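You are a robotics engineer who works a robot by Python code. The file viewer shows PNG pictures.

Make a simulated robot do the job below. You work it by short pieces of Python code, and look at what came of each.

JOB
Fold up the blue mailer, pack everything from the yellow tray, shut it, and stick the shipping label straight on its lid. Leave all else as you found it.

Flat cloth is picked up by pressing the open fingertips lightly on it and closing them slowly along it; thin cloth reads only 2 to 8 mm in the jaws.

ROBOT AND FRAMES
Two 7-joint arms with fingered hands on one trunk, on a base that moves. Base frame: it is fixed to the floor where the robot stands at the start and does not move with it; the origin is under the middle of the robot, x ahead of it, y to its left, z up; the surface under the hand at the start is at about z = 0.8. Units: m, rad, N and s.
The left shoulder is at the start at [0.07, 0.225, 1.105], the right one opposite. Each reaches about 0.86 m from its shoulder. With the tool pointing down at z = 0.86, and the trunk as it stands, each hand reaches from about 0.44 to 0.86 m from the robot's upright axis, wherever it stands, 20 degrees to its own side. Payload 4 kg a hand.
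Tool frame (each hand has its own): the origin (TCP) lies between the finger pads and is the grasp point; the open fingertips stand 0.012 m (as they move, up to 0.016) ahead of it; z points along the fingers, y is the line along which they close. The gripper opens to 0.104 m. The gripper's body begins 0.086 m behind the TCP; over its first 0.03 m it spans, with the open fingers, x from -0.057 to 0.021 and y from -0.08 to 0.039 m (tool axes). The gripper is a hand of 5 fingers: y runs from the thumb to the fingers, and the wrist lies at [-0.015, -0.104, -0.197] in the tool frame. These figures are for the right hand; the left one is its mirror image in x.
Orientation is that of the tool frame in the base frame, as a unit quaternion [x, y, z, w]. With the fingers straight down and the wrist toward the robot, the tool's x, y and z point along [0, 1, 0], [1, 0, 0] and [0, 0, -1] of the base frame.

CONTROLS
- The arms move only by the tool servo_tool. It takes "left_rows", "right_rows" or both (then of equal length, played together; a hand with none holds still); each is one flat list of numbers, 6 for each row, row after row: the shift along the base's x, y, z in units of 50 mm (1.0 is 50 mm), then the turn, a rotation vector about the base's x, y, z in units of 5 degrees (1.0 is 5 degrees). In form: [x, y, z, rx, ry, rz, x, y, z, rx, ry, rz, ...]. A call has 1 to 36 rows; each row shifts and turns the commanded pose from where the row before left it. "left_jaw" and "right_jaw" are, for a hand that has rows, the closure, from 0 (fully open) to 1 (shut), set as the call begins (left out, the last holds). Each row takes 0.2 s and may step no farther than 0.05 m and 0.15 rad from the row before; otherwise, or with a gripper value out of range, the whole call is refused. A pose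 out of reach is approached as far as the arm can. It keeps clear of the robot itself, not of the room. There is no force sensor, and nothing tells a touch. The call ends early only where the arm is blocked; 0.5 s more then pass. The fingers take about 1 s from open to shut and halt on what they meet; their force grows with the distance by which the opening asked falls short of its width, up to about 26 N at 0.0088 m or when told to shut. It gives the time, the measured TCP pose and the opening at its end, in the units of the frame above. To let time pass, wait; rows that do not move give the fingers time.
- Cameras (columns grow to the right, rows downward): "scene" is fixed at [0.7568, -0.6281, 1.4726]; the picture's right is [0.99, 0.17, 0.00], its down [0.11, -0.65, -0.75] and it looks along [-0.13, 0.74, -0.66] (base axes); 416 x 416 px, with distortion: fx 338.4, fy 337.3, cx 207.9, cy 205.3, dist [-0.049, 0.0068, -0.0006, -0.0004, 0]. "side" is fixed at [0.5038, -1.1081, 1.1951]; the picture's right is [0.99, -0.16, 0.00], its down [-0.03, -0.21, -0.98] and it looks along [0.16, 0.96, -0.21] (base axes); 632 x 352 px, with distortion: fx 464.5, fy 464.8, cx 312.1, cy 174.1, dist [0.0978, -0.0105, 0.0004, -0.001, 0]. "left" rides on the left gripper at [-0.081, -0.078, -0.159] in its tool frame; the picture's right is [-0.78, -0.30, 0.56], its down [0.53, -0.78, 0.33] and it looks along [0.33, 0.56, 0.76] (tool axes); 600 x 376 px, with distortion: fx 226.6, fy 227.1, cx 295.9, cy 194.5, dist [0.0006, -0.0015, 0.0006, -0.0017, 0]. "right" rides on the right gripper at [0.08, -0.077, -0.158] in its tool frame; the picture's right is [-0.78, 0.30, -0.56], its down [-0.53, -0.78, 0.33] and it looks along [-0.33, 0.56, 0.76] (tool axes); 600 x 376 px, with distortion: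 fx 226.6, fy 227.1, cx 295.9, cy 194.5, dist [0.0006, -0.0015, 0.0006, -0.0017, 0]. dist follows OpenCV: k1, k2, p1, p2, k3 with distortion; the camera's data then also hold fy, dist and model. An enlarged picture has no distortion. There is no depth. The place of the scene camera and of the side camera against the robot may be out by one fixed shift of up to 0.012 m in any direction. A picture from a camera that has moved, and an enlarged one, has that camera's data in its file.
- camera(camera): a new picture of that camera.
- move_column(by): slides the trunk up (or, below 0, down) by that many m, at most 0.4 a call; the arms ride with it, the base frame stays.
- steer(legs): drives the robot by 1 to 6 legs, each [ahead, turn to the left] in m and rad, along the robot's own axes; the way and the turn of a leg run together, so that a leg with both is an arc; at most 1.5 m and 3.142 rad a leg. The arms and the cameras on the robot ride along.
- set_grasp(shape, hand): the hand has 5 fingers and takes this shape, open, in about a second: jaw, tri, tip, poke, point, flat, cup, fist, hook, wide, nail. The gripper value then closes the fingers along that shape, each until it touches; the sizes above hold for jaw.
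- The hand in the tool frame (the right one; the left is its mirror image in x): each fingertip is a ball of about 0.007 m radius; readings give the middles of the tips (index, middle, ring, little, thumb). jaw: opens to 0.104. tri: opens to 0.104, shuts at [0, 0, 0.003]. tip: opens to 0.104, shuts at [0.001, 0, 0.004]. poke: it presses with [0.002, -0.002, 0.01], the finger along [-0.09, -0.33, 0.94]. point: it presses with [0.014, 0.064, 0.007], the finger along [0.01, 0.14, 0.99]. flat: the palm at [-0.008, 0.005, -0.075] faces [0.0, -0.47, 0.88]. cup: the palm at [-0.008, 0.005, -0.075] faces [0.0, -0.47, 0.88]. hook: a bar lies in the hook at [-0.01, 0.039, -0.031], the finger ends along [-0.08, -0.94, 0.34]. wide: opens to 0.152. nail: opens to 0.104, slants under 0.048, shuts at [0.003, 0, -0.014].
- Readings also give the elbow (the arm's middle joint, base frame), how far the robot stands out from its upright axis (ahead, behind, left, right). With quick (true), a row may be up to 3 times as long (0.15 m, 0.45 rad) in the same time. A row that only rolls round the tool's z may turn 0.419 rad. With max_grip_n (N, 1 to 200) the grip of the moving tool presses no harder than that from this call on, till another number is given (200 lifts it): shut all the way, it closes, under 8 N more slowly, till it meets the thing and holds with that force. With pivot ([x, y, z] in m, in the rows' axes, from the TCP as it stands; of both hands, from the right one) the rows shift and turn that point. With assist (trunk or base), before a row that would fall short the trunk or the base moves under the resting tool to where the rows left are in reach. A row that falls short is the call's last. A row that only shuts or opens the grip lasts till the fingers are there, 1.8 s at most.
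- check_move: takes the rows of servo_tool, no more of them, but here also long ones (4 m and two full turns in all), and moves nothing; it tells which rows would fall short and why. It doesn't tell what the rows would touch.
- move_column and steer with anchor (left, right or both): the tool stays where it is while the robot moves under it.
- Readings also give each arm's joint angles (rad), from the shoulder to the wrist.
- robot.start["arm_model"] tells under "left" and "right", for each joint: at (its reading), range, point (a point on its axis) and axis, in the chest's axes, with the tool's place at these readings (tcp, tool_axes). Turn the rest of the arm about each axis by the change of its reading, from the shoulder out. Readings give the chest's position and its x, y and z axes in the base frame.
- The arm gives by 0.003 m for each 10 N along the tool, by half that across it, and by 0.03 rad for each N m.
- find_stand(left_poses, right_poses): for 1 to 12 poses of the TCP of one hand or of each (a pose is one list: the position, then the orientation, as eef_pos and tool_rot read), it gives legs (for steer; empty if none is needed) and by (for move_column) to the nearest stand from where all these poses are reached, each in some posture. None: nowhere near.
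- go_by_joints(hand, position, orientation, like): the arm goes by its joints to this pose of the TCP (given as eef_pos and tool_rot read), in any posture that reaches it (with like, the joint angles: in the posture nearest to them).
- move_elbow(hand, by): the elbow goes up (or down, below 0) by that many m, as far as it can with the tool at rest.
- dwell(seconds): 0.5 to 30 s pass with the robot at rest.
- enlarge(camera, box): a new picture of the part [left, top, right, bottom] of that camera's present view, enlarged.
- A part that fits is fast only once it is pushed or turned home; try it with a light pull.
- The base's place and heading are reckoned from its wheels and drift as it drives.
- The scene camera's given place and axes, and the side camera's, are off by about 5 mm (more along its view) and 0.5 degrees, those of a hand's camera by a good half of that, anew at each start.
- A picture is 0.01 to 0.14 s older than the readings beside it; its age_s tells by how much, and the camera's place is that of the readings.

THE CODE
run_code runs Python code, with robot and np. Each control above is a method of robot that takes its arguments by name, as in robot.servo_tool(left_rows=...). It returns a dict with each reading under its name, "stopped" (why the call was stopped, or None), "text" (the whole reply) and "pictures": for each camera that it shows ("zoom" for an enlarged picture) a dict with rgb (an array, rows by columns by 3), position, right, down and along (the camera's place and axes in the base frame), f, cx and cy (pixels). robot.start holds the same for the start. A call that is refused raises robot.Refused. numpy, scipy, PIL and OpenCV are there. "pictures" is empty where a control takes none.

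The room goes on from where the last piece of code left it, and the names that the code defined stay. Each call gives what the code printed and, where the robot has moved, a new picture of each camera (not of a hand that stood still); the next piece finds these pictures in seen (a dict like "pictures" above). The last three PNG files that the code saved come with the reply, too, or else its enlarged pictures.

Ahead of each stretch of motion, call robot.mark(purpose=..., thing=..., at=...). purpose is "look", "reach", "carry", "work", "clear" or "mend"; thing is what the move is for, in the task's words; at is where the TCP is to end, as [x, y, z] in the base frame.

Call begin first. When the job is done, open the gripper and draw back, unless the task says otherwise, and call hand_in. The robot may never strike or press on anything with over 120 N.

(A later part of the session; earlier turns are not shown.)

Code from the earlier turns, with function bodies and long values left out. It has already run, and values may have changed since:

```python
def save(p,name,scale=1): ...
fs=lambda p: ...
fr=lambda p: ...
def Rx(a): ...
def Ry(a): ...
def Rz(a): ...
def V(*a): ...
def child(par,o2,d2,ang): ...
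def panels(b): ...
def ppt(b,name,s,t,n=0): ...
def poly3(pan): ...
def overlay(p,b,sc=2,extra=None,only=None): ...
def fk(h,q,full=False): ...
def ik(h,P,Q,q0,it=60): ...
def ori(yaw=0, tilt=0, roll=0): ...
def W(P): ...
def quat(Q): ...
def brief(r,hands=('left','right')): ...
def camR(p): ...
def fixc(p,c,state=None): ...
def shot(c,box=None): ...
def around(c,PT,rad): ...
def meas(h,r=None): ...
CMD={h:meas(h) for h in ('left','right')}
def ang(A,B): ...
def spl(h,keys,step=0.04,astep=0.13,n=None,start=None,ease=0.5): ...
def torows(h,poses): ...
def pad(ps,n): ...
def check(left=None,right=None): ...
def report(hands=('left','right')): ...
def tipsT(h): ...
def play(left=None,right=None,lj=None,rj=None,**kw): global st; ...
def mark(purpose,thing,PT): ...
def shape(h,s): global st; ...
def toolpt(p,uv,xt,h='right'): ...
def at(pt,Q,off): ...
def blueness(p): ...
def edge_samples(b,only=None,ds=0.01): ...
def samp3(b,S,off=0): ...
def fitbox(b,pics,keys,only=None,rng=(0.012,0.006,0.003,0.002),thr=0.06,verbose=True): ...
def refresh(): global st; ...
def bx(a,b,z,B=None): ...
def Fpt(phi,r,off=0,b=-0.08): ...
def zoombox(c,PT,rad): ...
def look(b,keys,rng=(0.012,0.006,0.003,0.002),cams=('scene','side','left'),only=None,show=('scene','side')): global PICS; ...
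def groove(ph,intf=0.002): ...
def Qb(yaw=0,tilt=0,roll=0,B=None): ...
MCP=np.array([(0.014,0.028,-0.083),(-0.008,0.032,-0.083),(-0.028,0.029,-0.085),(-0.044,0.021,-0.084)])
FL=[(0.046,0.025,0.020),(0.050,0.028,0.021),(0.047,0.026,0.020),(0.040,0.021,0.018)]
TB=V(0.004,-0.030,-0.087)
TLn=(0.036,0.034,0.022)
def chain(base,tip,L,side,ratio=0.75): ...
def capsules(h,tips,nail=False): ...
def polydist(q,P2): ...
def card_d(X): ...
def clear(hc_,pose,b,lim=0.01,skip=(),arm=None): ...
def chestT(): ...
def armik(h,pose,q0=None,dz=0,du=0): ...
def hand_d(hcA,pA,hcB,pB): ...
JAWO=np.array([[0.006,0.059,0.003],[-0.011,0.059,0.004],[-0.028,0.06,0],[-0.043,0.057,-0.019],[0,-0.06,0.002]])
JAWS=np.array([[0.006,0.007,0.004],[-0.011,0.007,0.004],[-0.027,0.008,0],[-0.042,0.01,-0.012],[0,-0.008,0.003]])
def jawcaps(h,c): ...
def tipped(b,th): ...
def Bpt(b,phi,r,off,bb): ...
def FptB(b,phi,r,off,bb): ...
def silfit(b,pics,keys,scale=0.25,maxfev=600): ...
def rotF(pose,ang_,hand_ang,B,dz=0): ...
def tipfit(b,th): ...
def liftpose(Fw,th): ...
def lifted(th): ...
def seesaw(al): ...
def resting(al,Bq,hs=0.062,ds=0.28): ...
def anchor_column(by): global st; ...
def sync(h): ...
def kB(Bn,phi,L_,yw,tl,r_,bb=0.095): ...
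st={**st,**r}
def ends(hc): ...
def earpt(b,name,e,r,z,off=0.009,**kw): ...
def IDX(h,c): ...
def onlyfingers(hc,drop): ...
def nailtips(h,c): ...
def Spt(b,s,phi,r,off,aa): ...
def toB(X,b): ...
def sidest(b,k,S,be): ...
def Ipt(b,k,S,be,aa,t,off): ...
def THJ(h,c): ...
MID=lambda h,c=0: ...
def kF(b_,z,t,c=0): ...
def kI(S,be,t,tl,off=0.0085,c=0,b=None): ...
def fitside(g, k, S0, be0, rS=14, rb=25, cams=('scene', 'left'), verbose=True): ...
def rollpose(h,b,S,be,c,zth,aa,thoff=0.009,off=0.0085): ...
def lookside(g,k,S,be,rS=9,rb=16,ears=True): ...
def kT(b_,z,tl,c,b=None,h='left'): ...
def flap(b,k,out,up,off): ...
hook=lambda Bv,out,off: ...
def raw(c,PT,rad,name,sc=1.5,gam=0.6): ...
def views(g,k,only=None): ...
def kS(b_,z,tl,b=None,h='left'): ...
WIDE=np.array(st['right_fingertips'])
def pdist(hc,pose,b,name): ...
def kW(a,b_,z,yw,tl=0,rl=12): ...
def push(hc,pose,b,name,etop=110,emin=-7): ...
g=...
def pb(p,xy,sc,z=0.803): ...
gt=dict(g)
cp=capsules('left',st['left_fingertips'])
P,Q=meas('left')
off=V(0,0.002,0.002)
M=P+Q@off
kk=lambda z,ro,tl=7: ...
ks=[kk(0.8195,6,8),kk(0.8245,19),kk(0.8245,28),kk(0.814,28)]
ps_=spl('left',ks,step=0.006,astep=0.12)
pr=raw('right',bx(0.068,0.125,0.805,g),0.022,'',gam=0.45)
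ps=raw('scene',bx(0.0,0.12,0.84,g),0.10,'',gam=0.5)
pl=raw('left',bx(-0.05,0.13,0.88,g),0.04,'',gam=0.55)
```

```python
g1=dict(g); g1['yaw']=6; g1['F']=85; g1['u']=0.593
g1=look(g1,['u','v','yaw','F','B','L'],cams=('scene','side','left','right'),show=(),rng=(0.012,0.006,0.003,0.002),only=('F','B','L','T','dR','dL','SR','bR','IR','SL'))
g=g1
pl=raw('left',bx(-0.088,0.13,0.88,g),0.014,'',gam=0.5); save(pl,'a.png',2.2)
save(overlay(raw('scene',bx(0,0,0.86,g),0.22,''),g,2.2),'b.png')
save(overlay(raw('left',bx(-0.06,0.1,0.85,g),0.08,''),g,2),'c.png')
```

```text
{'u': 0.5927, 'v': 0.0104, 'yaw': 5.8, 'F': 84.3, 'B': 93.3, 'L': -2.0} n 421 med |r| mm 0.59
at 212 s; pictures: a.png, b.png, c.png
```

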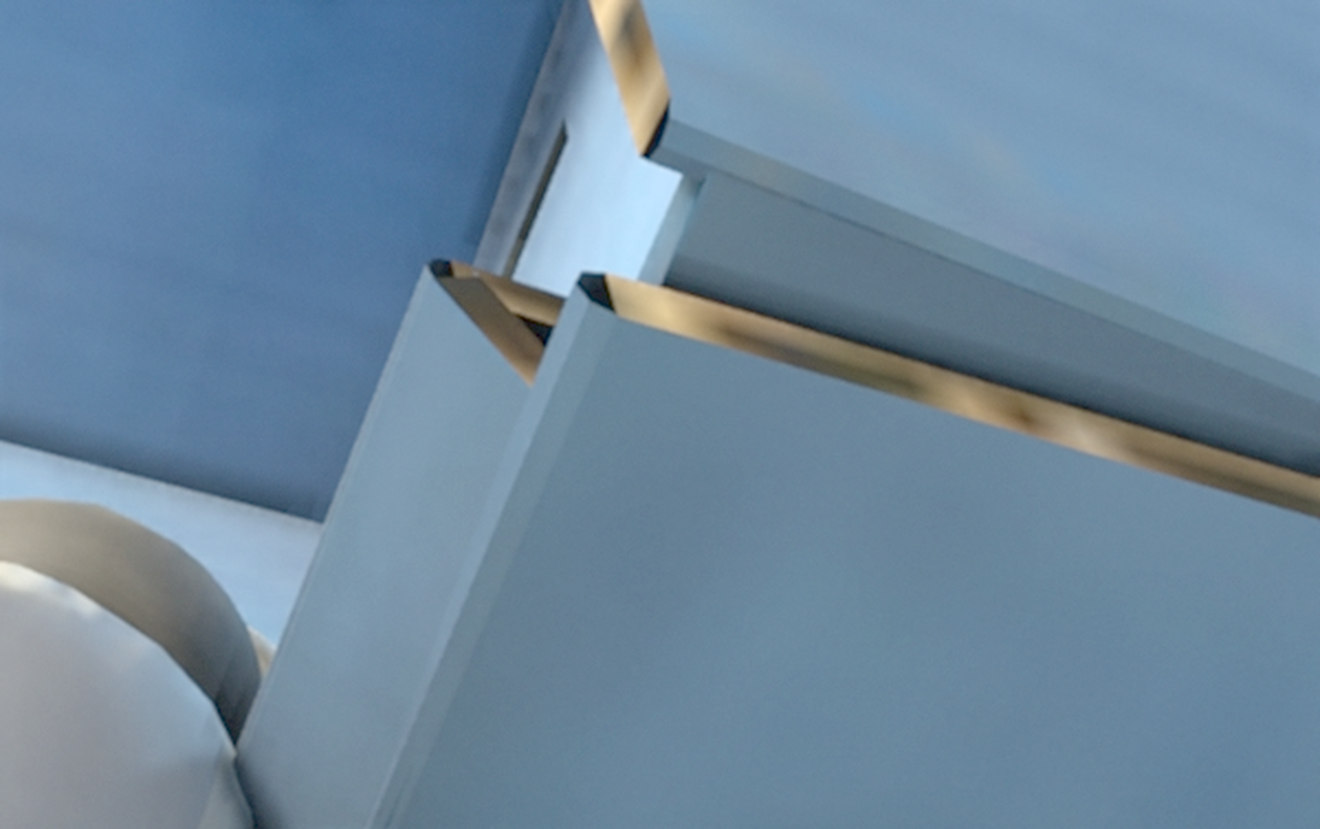

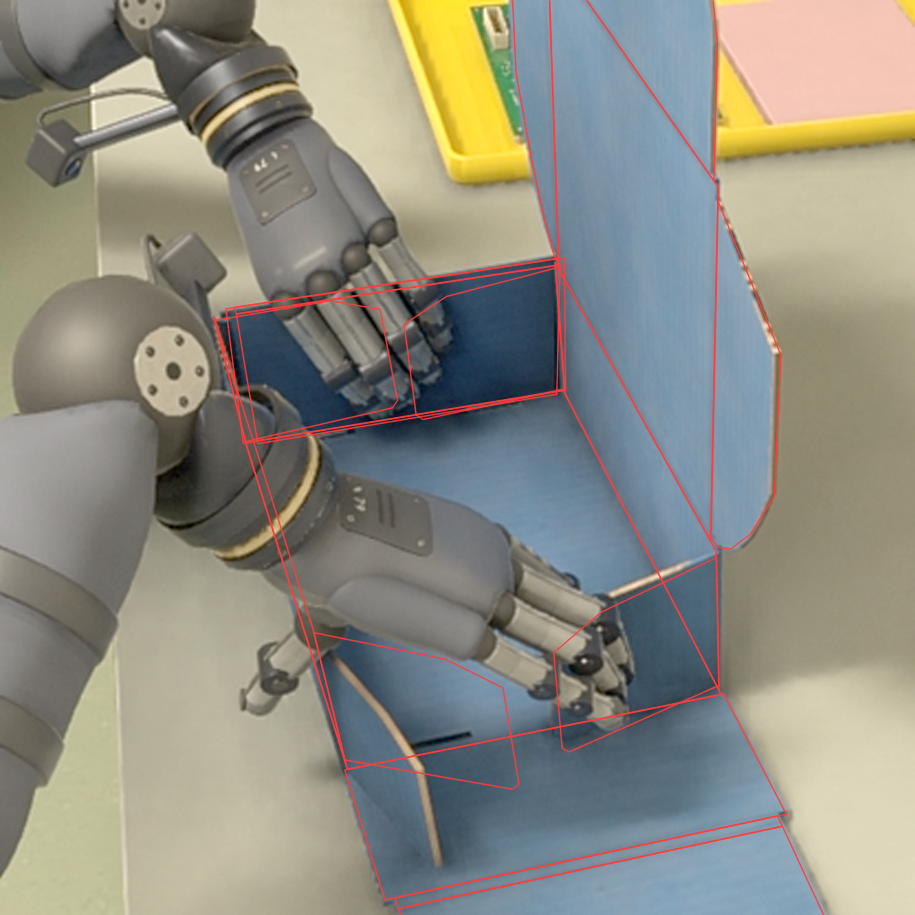

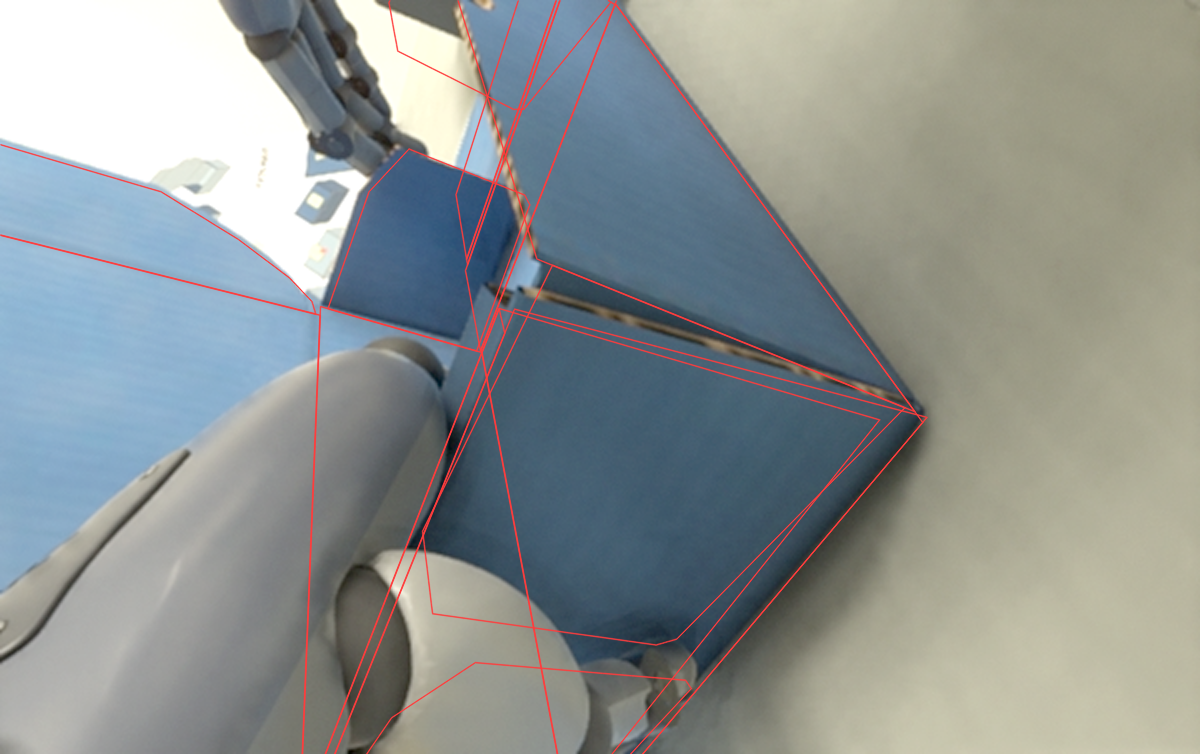

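```python
P,Q=CMD['left']
play(left=spl('left',[(P-V(0,0,0.008),Q)],n=4))
report(('left',)); print(np.round([toB(x,g) for x in tipsT('left')],4))
print(st['text'][:60], repr(st['taken']), len(st['text'].split('\n')))
pr=raw('right',bx(0.068,0.125,0.805,g),0.022,'',gam=0.45); save(pr,'a.png',2.4)
ps=raw('scene',bx(0.0,0.12,0.84,g),0.10,'',gam=0.5); save(ps,'b.png',2)
pl=raw('left',bx(-0.08,0.13,0.88,g),0.018,'',gam=0.5); save(pl,'c.png',2.2)
```

```text
t 212.9 stopped None chest z 1.1619
  left T [0.566  0.1378 0.8222] err mm [ 1.  -0.4 14.7] rot deg [-0.7  1.6  0.5] gap 0.0115 q [0.258, 0.667, -0.424, 1.998, 1.152, -1.089, -1.115] elb [0.24 0.42 0.91]
    tips tool [[-0.0054, 0.0122, 0.0035], [0.0117, 0.013, 0.0035], [0.0273, 0.0116, 0.0005], [0.0419, 0.0127, -0.0124], [0.0006, -0.0077, 0.0018]]
[[-0.0181  0.1171  0.8181]
 [-0.0028  0.1158  0.8258]
 [ 0.01    0.1172  0.8352]
 [ 0.0173  0.1176  0.8533]
 [-0.0116  0.1368  0.82  ]]
time_s: 212.9
left_eef_pos: [0.479, 0.3315, 0.8222]
left_too '' 21
at 213 s; pictures: scene, side, a.png, b.png, c.png
```

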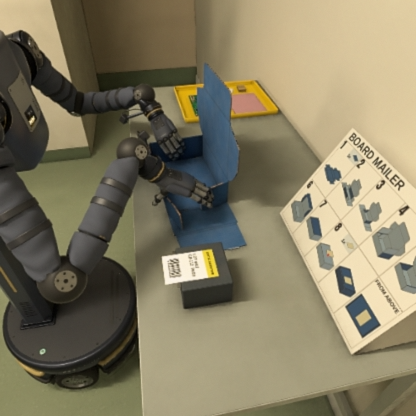

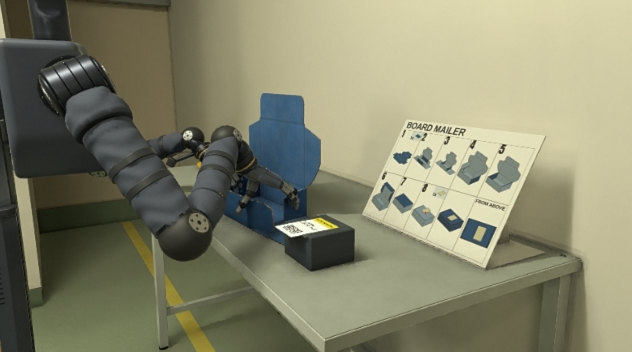

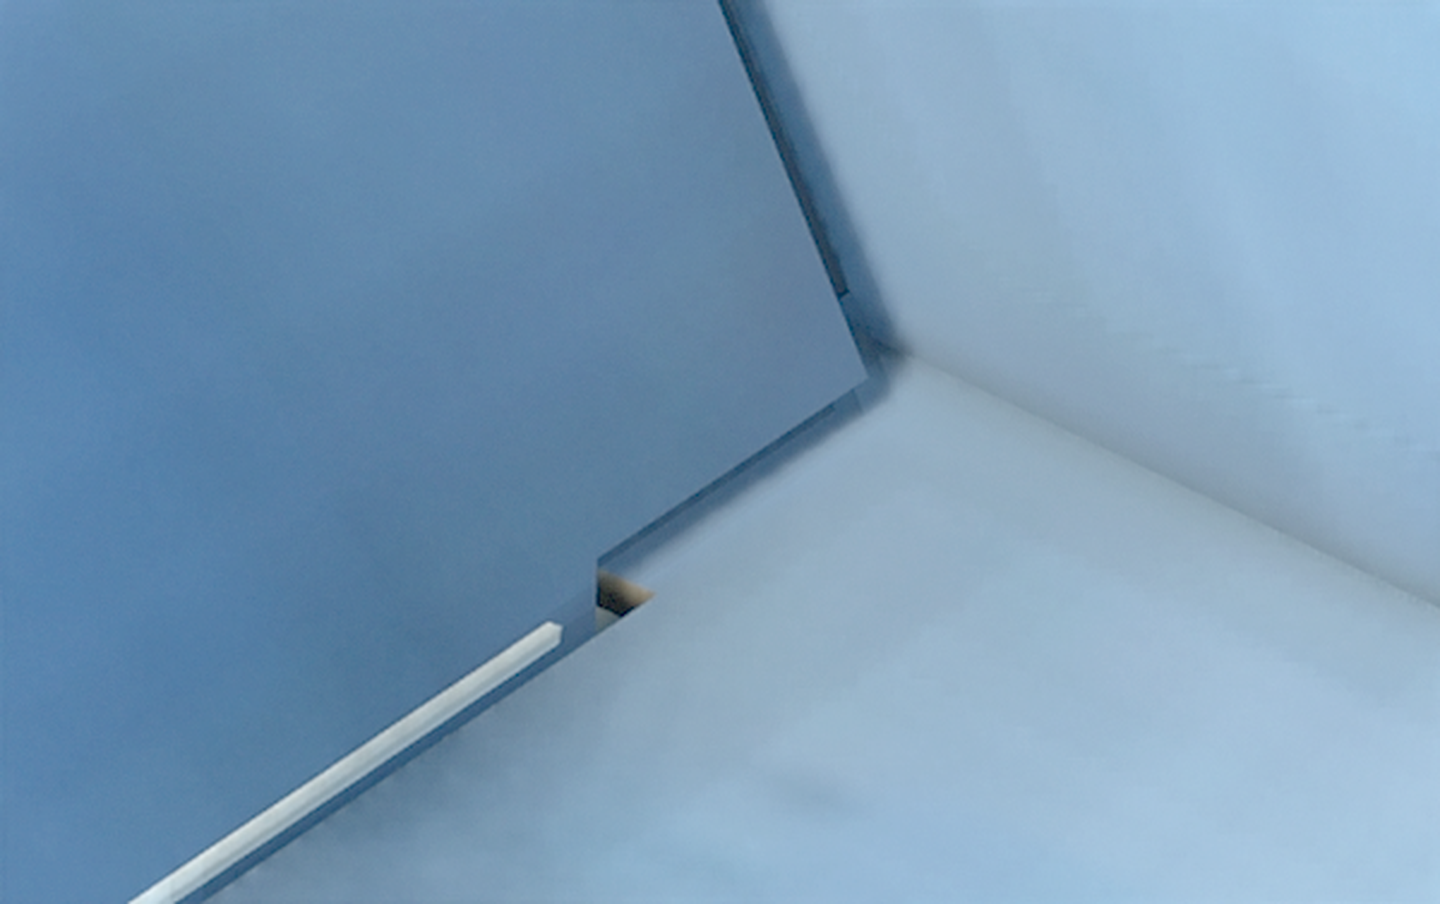

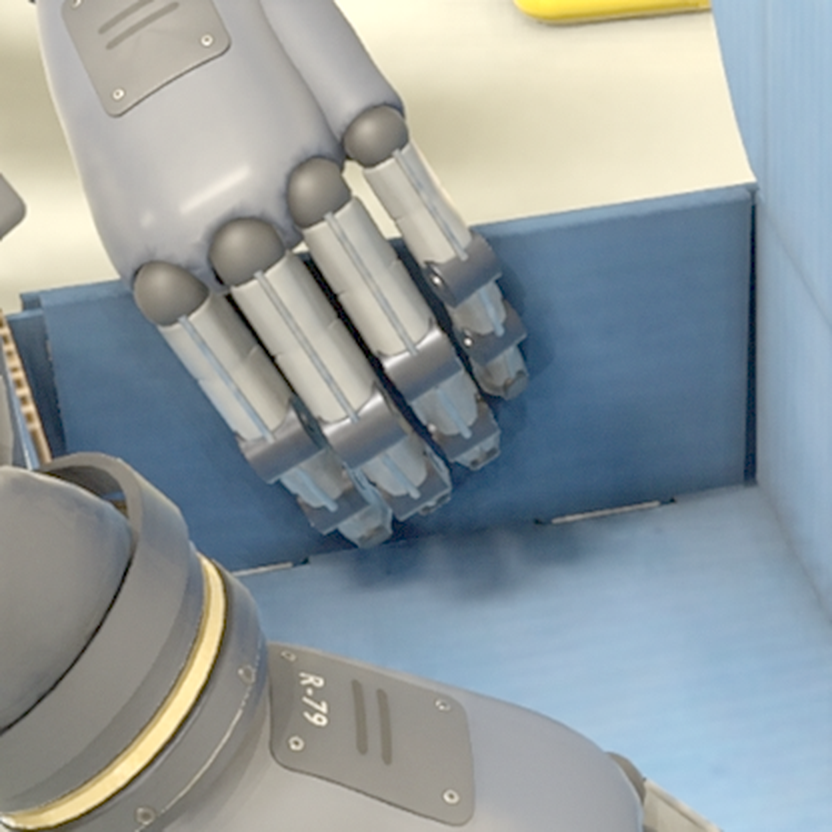

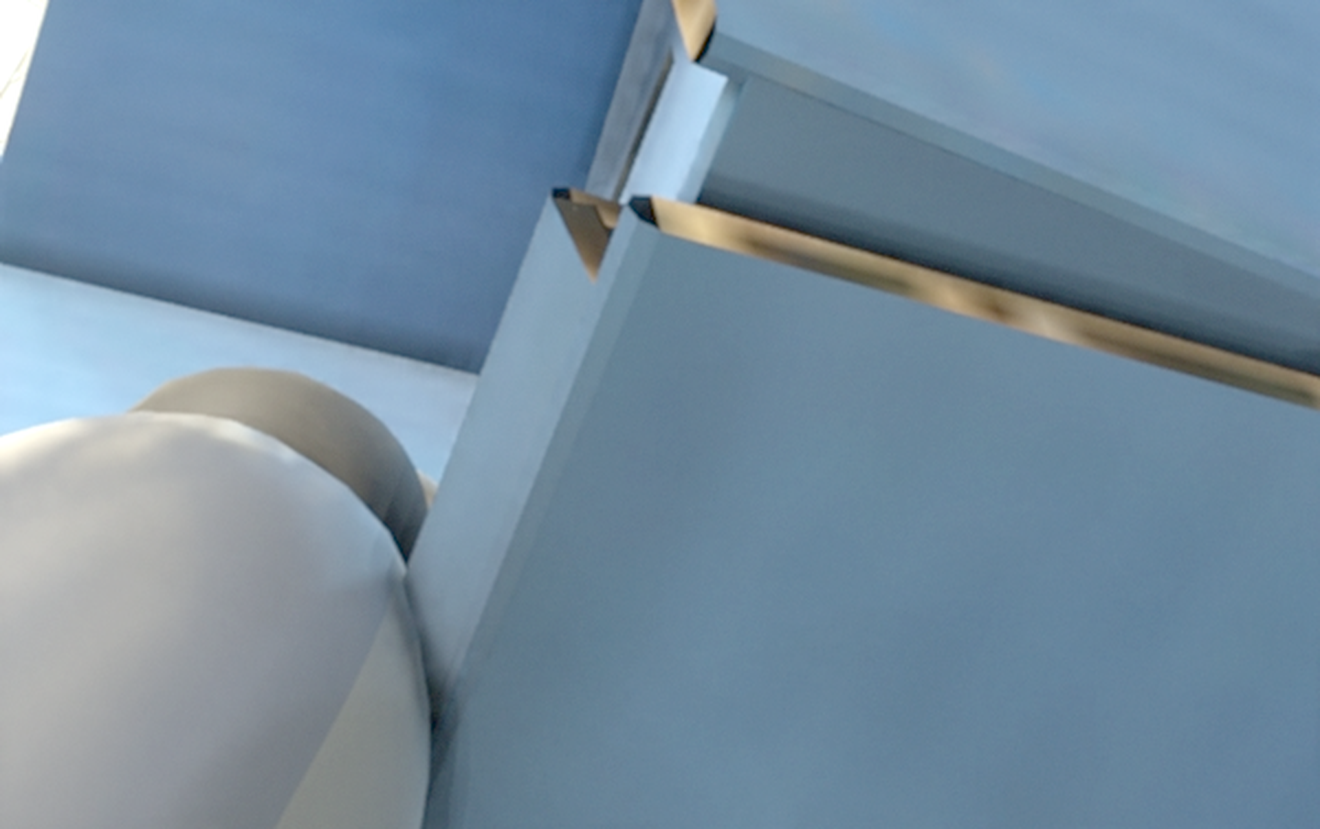

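```python
P,Q=CMD['left']
k=at(bx(-0.013,0.130,0.8255,g),Qb(-90,5,28,g),V(0,0,0.002))
mark('clear','left inner wall: check that the tabs hold',k[0])
play(left=spl('left',[k],n=3),lj=0.78)
report(); print(np.round([toB(x,g) for x in tipsT('left')],4))
print(st['text'][:60], repr(st['taken']), len(st['text'].split('\n')))
g=look(g,['u','v','yaw','F','B','L'],cams=('scene','side','left','right'),show=(),rng=(0.006,0.003,0.002),only=('F','B','L','T','dR','dL','SR','bR','IR','SL'))
pr=raw('right',bx(0.068,0.125,0.805,g),0.022,'',gam=0.45); save(pr,'a.png',2.4)
ps=raw('scene',bx(0.0,0.12,0.84,g),0.10,'',gam=0.5); save(ps,'b.png',2)
pl=raw('left',bx(-0.08,0.13,0.88,g),0.018,'',gam=0.5); save(pl,'c.png',2.2)
```

```text
t 214.0 stopped None chest z 1.1617
  left T [0.5646 0.1377 0.8287] err mm [-1.  -0.8  1.4] rot deg [-0.  -0.   0.2] gap 0.0213 q [0.25, 0.663, -0.429, 2.066, 1.026, -1.103, -1.012] elb [0.24 0.42 0.91]
    tips tool [[-0.0062, 0.018, 0.0039], [0.0104, 0.0181, 0.0029], [0.0271, 0.0174, 0.0011], [0.0416, 0.02, -0.0118], [0.0004, -0.0159, 0.0017]]
  right T [ 0.558  -0.1392  0.846 ] err mm [1.8 2.  0. ] rot deg [ 0.  -0.5 -0.5] gap 0.1326 q [0.41, 0.578, -0.663, 2.213, 0.29, -1.618, 0.969] elb [ 0.28 -0.39  0.91]
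    tips tool [[0.0061, 0.0745, -0.0072], [-0.0112, 0.0737, -0.0045], [-0.0278, 0.0745, -0.0093], [-0.0436, 0.0706, -0.0308], [0.0001, -0.0738, -0.0072]]
[[-0.0193  0.1112  0.8238]
 [-0.0051  0.1112  0.8324]
 [ 0.0088  0.1121  0.8418]
 [ 0.0155  0.1107  0.8602]
 [-0.0132  0.1452  0.8262]]
time_s: 214.0
left_eef_pos: [0.4778, 0.3309, 0.8287]
left_to '' 21
{'u': 0.5914, 'v': 0.007, 'yaw': 6.0, 'F': 84.7, 'B': 91.1, 'L': -1.7} n 471 med |r| mm 0.57
at 214 s; pictures: scene, left, side, a.png, b.png, c.png
```

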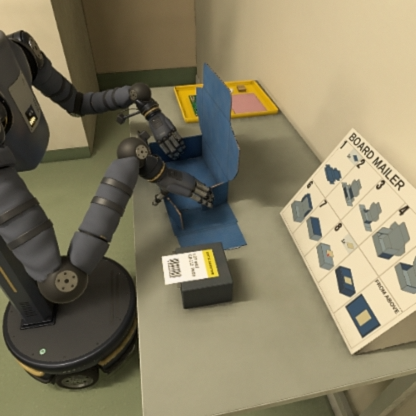

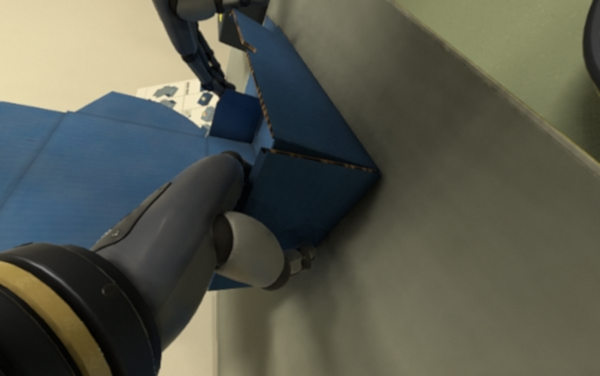

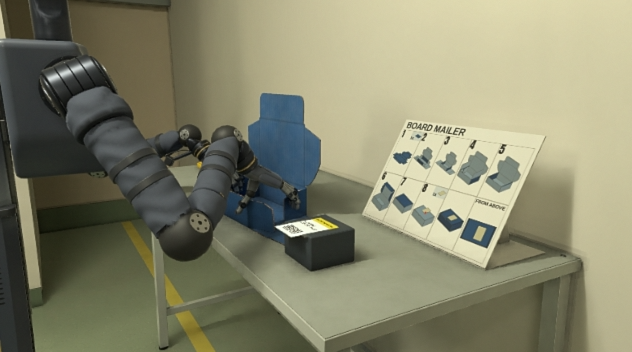

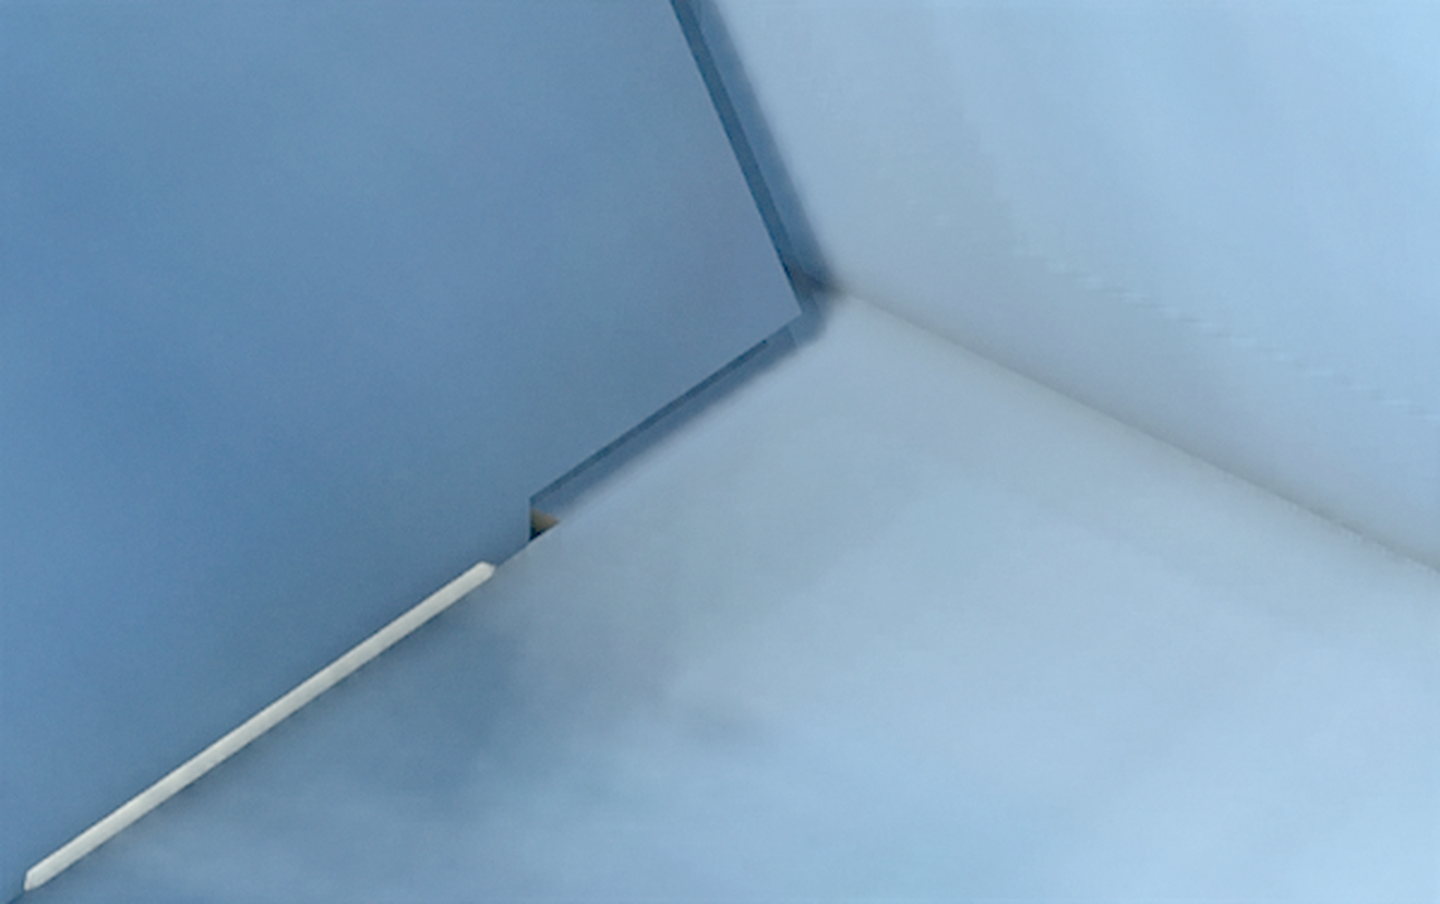

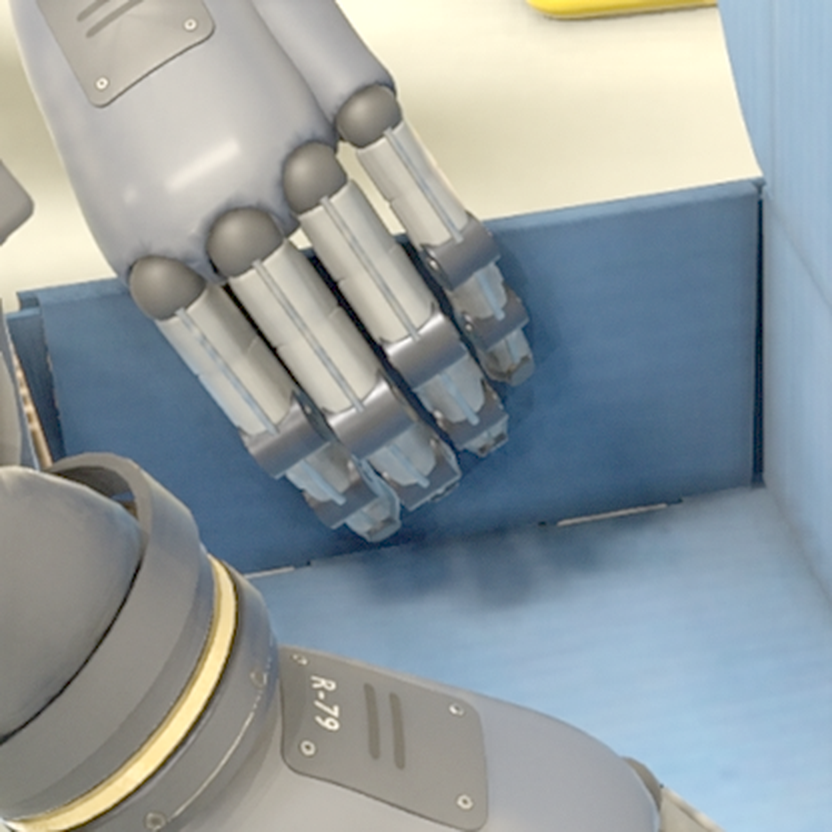

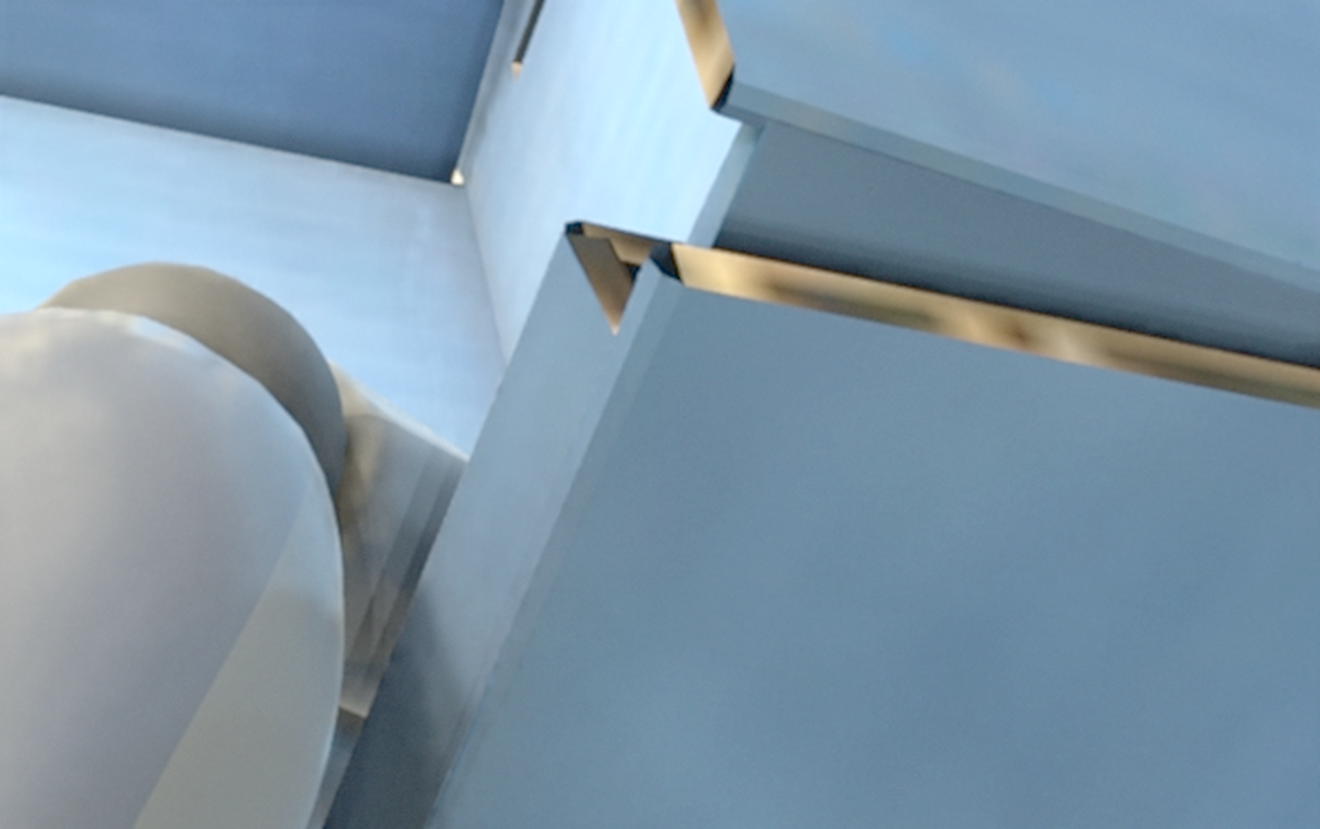

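```python
g['eFR']=24; g['eBR']=70; g['SL']=90; g['bL']=88; g['IL']=92
g=look(g,['eFR','eBR'],cams=('scene','side','left','right'),show=(),rng=(0.012,0.006,0.003),only=('eFR','eBR'))
save(overlay(raw('scene',bx(0,-0.15,0.85,g),0.13,''),g,2,only=('eFR','eBR')),'a.png')
def widetips(h,c):
    gap=0.152*(1-c)
    if gap<=0.104: T=JAWO+(JAWS-JAWO)*(1-gap/0.104)
    else:
        s=(gap-0.104)/0.048; T=JAWO+(WIDE-JAWO)*s; T[:,2]=JAWO[:,2]+(WIDE-JAWO)[:,2]*(0.6*s+0.4*s*s)
    return T*(V(-1,1,1) if h=='left' else 1)
def widecaps(h,c): return capsules(h,widetips(h,c))
print(np.round(widetips('right',0.12),4)); print(toB(CMD['right'][0],g))
gs=dict(g,F=85,B=86)
for c_ in (0.54,0.5):
  cp=widecaps('right',c_)
  for ro in (15,):
    for b_ in (-0.172,-0.15,-0.13,-0.11,-0.10,-0.09,-0.085,-0.08,-0.075):
        k=at(bx(0,b_,0.848,g),Qb(0,0,ro,g),V(0.003,0,0.003))
        print(c_,ro,b_,push(cp,k,gs,'eFR',etop=150),push(cp,k,gs,'eBR',etop=150),clear(cp,k,gs,0.008,skip=('eFR','eBR')))
```

```text
{'eFR': 16.3, 'eBR': 80.8} n 133 med |r| mm 0.71
[[ 0.0057  0.0735 -0.0057]
 [-0.0111  0.072  -0.0035]
 [-0.0281  0.0722 -0.007 ]
 [-0.0443  0.0681 -0.0275]
 [ 0.0002 -0.0744 -0.0063]]
[-0.05046253 -0.14370616  0.84599905]
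0.54 15 -0.172 (56, 'th2', [0.042, 0.067, -0.009]) (61, 'idx2', [0.044, 0.063, -0.008]) []
0.54 15 -0.15 (74, 'th2', [0.042, 0.055, -0.008]) (80, 'idx2', [0.044, 0.053, -0.007]) []
0.54 15 -0.13 (97, 'th2', [0.042, 0.05, -0.008]) (103, 'idx2', [0.044, 0.05, -0.007]) []
0.54 15 -0.11 (119, 'th1', [0.064, 0.051, -0.01]) (124, 'idx1', [0.063, 0.05, -0.009]) []
0.54 15 -0.1 (128, 'th1', [0.064, 0.055, -0.01]) (133, 'idx1', [0.063, 0.055, -0.009]) []
0.54 15 -0.09 (136, 'th1', [0.064, 0.06, -0.01]) (139, 'idx1', [0.063, 0.061, -0.008]) []
0.54 15 -0.085 (139, 'th1', [0.064, 0.063, -0.01]) (142, 'idx1', [0.063, 0.064, -0.008]) []
0.54 15 -0.08 (142, 'th1', [0.064, 0.067, -0.01]) (145, 'idx1', [0.063, 0.068, -0.009]) []
0.54 15 -0.075 (143, 'th1', [0.064, 0.07, -0.009]) (148, 'idx1', [0.063, 0.072, -0.009]) []
0.5 15 -0.172 (55, 'th1', [0.064, 0.067, -0.01]) (59, 'idx2', [0.044, 0.061, -0.008]) []
0.5 15 -0.15 (74, 'th2', [0.042, 0.052, -0.008]) (80, 'idx2', [0.044, 0.05, -0.008]) []
0.5 15 -0.13 (98, 'th2', [0.042, 0.046, -0.009]) (104, 'idx2', [0.044, 0.047, -0.008]) []
0.5 15 -0.11 (121, 'th2', [0.042, 0.049, -0.009]) (125, 'idx2', [0.044, 0.052, -0.008]) []
0.5 15 -0.1 (130, 'th2', [0.042, 0.054, -0.008]) (134, 'idx1', [0.063, 0.053, -0.009]) []
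0.5 15 -0.09 (137, 'th2', [0.042, 0.059, -0.009]) (140, 'idx1', [0.063, 0.06, -0.008]) []
0.5 15 -0.085 (140, 'th2', [0.042, 0.063, -0.008]) (143, 'idx1', [0.063, 0.063, -0.009]) []
0.5 15 -0.08 (143, 'th2', [0.042, 0.066, -0.009]) (146, 'idx1', [0.063, 0.067, -0.009]) []
0.5 15 -0.075 (145, 'th2', [0.042, 0.07, -0.007]) (148, 'idx1', [0.063, 0.071, -0.008]) []
at 214 s; pictures: a.png
```

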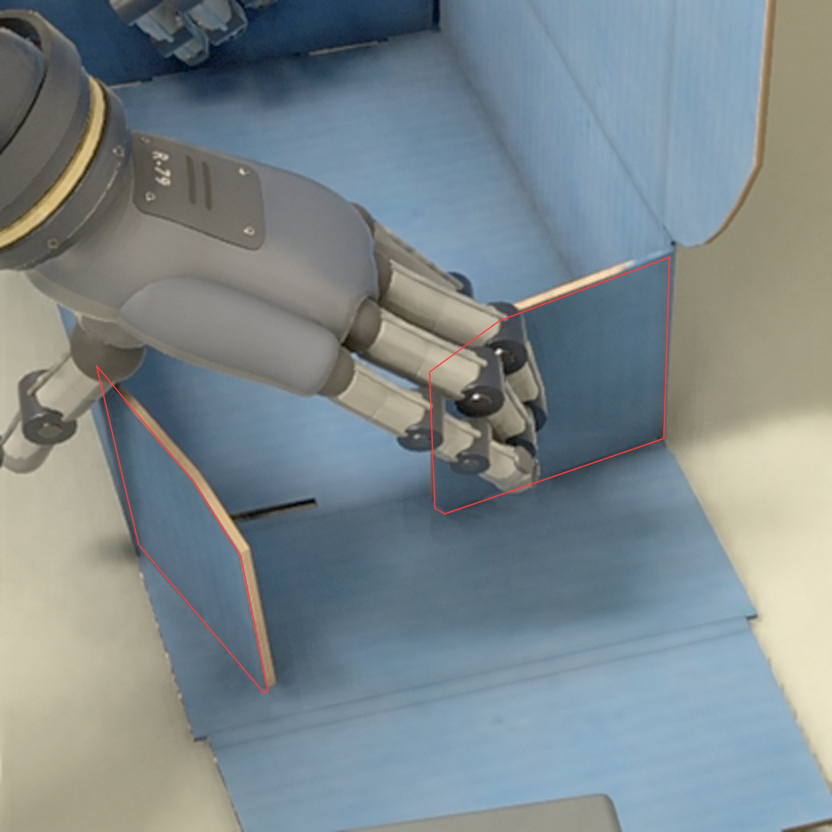

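```python
B0=dict(g)
kL=at(bx(-0.013,0.1315,0.8185,B0),Qb(-90,5,28,B0),V(0,0,0.002))
kE=lambda a_,b_,ro,z=0.848,yw=0: at(bx(a_,b_,z,B0),Qb(yw,0,ro,B0),V(0.003,0,0.003))
mark('work','left wall of the mailer: hold it',kL[0])
play(left=spl('left',[kL],n=2),lj=1.0,max_grip_n=18)
mark('work','right ears of the mailer',kE(-0.002,-0.09,15)[0])
play(right=spl('right',[kE(-0.040,-0.166,10,0.845,-6),kE(-0.004,-0.172,14)],step=0.016))
report(('right',))
ps_=spl('right',[kE(-0.002,-0.170,15),kE(-0.002,-0.160,15)],n=3)+spl('right',[kE(-0.002,-0.10,15)],n=5,start=kE(-0.002,-0.160,15))
play(right=ps_,rj=0.51,max_grip_n=18)
report()
gg=dict(g,eFR=130,eBR=133,F=85,B=88)
gg=look(gg,['u','v','yaw','F','B','L'],cams=('scene','side','left','right'),show=(),rng=(0.008,0.004,0.002),only=('F','B','L','T','dR','dL','SR','bR','IR','SL'))
gg=look(gg,['eFR','eBR'],cams=('scene','left','right'),show=(),rng=(0.012,0.006,0.003),only=('eFR','eBR'))
save(overlay(raw('scene',bx(0,-0.12,0.85,g),0.13,''),gg,2,only=('eFR','eBR')),'a.png')
save(overlay(raw('right',bx(0,-0.10,0.85,g),0.09,''),gg,1.5,only=('eFR','eBR')),'b.png')
```

```text
t 216.5 stopped None chest z 1.1619
  right T [ 0.6069 -0.1691  0.85  ] err mm [ 1.2 -1.  -0.2] rot deg [ 0.1 -0.5 -0.3] gap 0.1335 q [0.433, 0.682, -0.517, 2.019, 0.651, -1.3, 0.707] elb [ 0.28 -0.42  0.93]
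    tips tool [[0.0057, 0.0734, -0.0076], [-0.0112, 0.0737, -0.0045], [-0.0278, 0.0745, -0.0093], [-0.0436, 0.0706, -0.0308], [0.0001, -0.0757, -0.0068]]
t 218.5 stopped None chest z 1.1619
  left T [0.5633 0.1372 0.8238] err mm [-0.6  0.7  3.5] rot deg [ 0.4 -0.1  0.1] gap 0.0018 q [0.241, 0.658, -0.44, 2.063, 1.007, -1.096, -1.012] elb [0.24 0.42 0.91]
    tips tool [[-0.0069, 0.0081, 0.0035], [0.011, 0.0086, 0.0038], [0.0274, 0.0079, -0.0008], [0.0418, 0.0089, -0.0118], [0.0011, -0.0107, 0.0033]]
  right T [ 0.6    -0.0953  0.8511] err mm [-0.2  1.1  1. ] rot deg [ 0.  -0.2 -0.3] gap 0.1083 q [0.489, 0.517, -0.627, 2.03, 0.504, -1.398, 0.808] elb [ 0.31 -0.38  0.91]
    tips tool [[0.0042, 0.0419, 0.0066], [-0.0111, 0.0486, 0.0042], [-0.0278, 0.0471, 0.0001], [-0.0416, 0.0472, -0.0138], [-0.0005, -0.0569, 0.0003]]
{'u': 0.5922, 'v': 0.0104, 'yaw': 6.6, 'F': 83.7, 'B': 90.6, 'L': -1.6} n 451 med |r| mm 0.68
{'eFR': 121.8, 'eBR': 126.1} n 86 med |r| mm 1.35
at 221 s; pictures: scene, right, left, side, a.png, b.png
```

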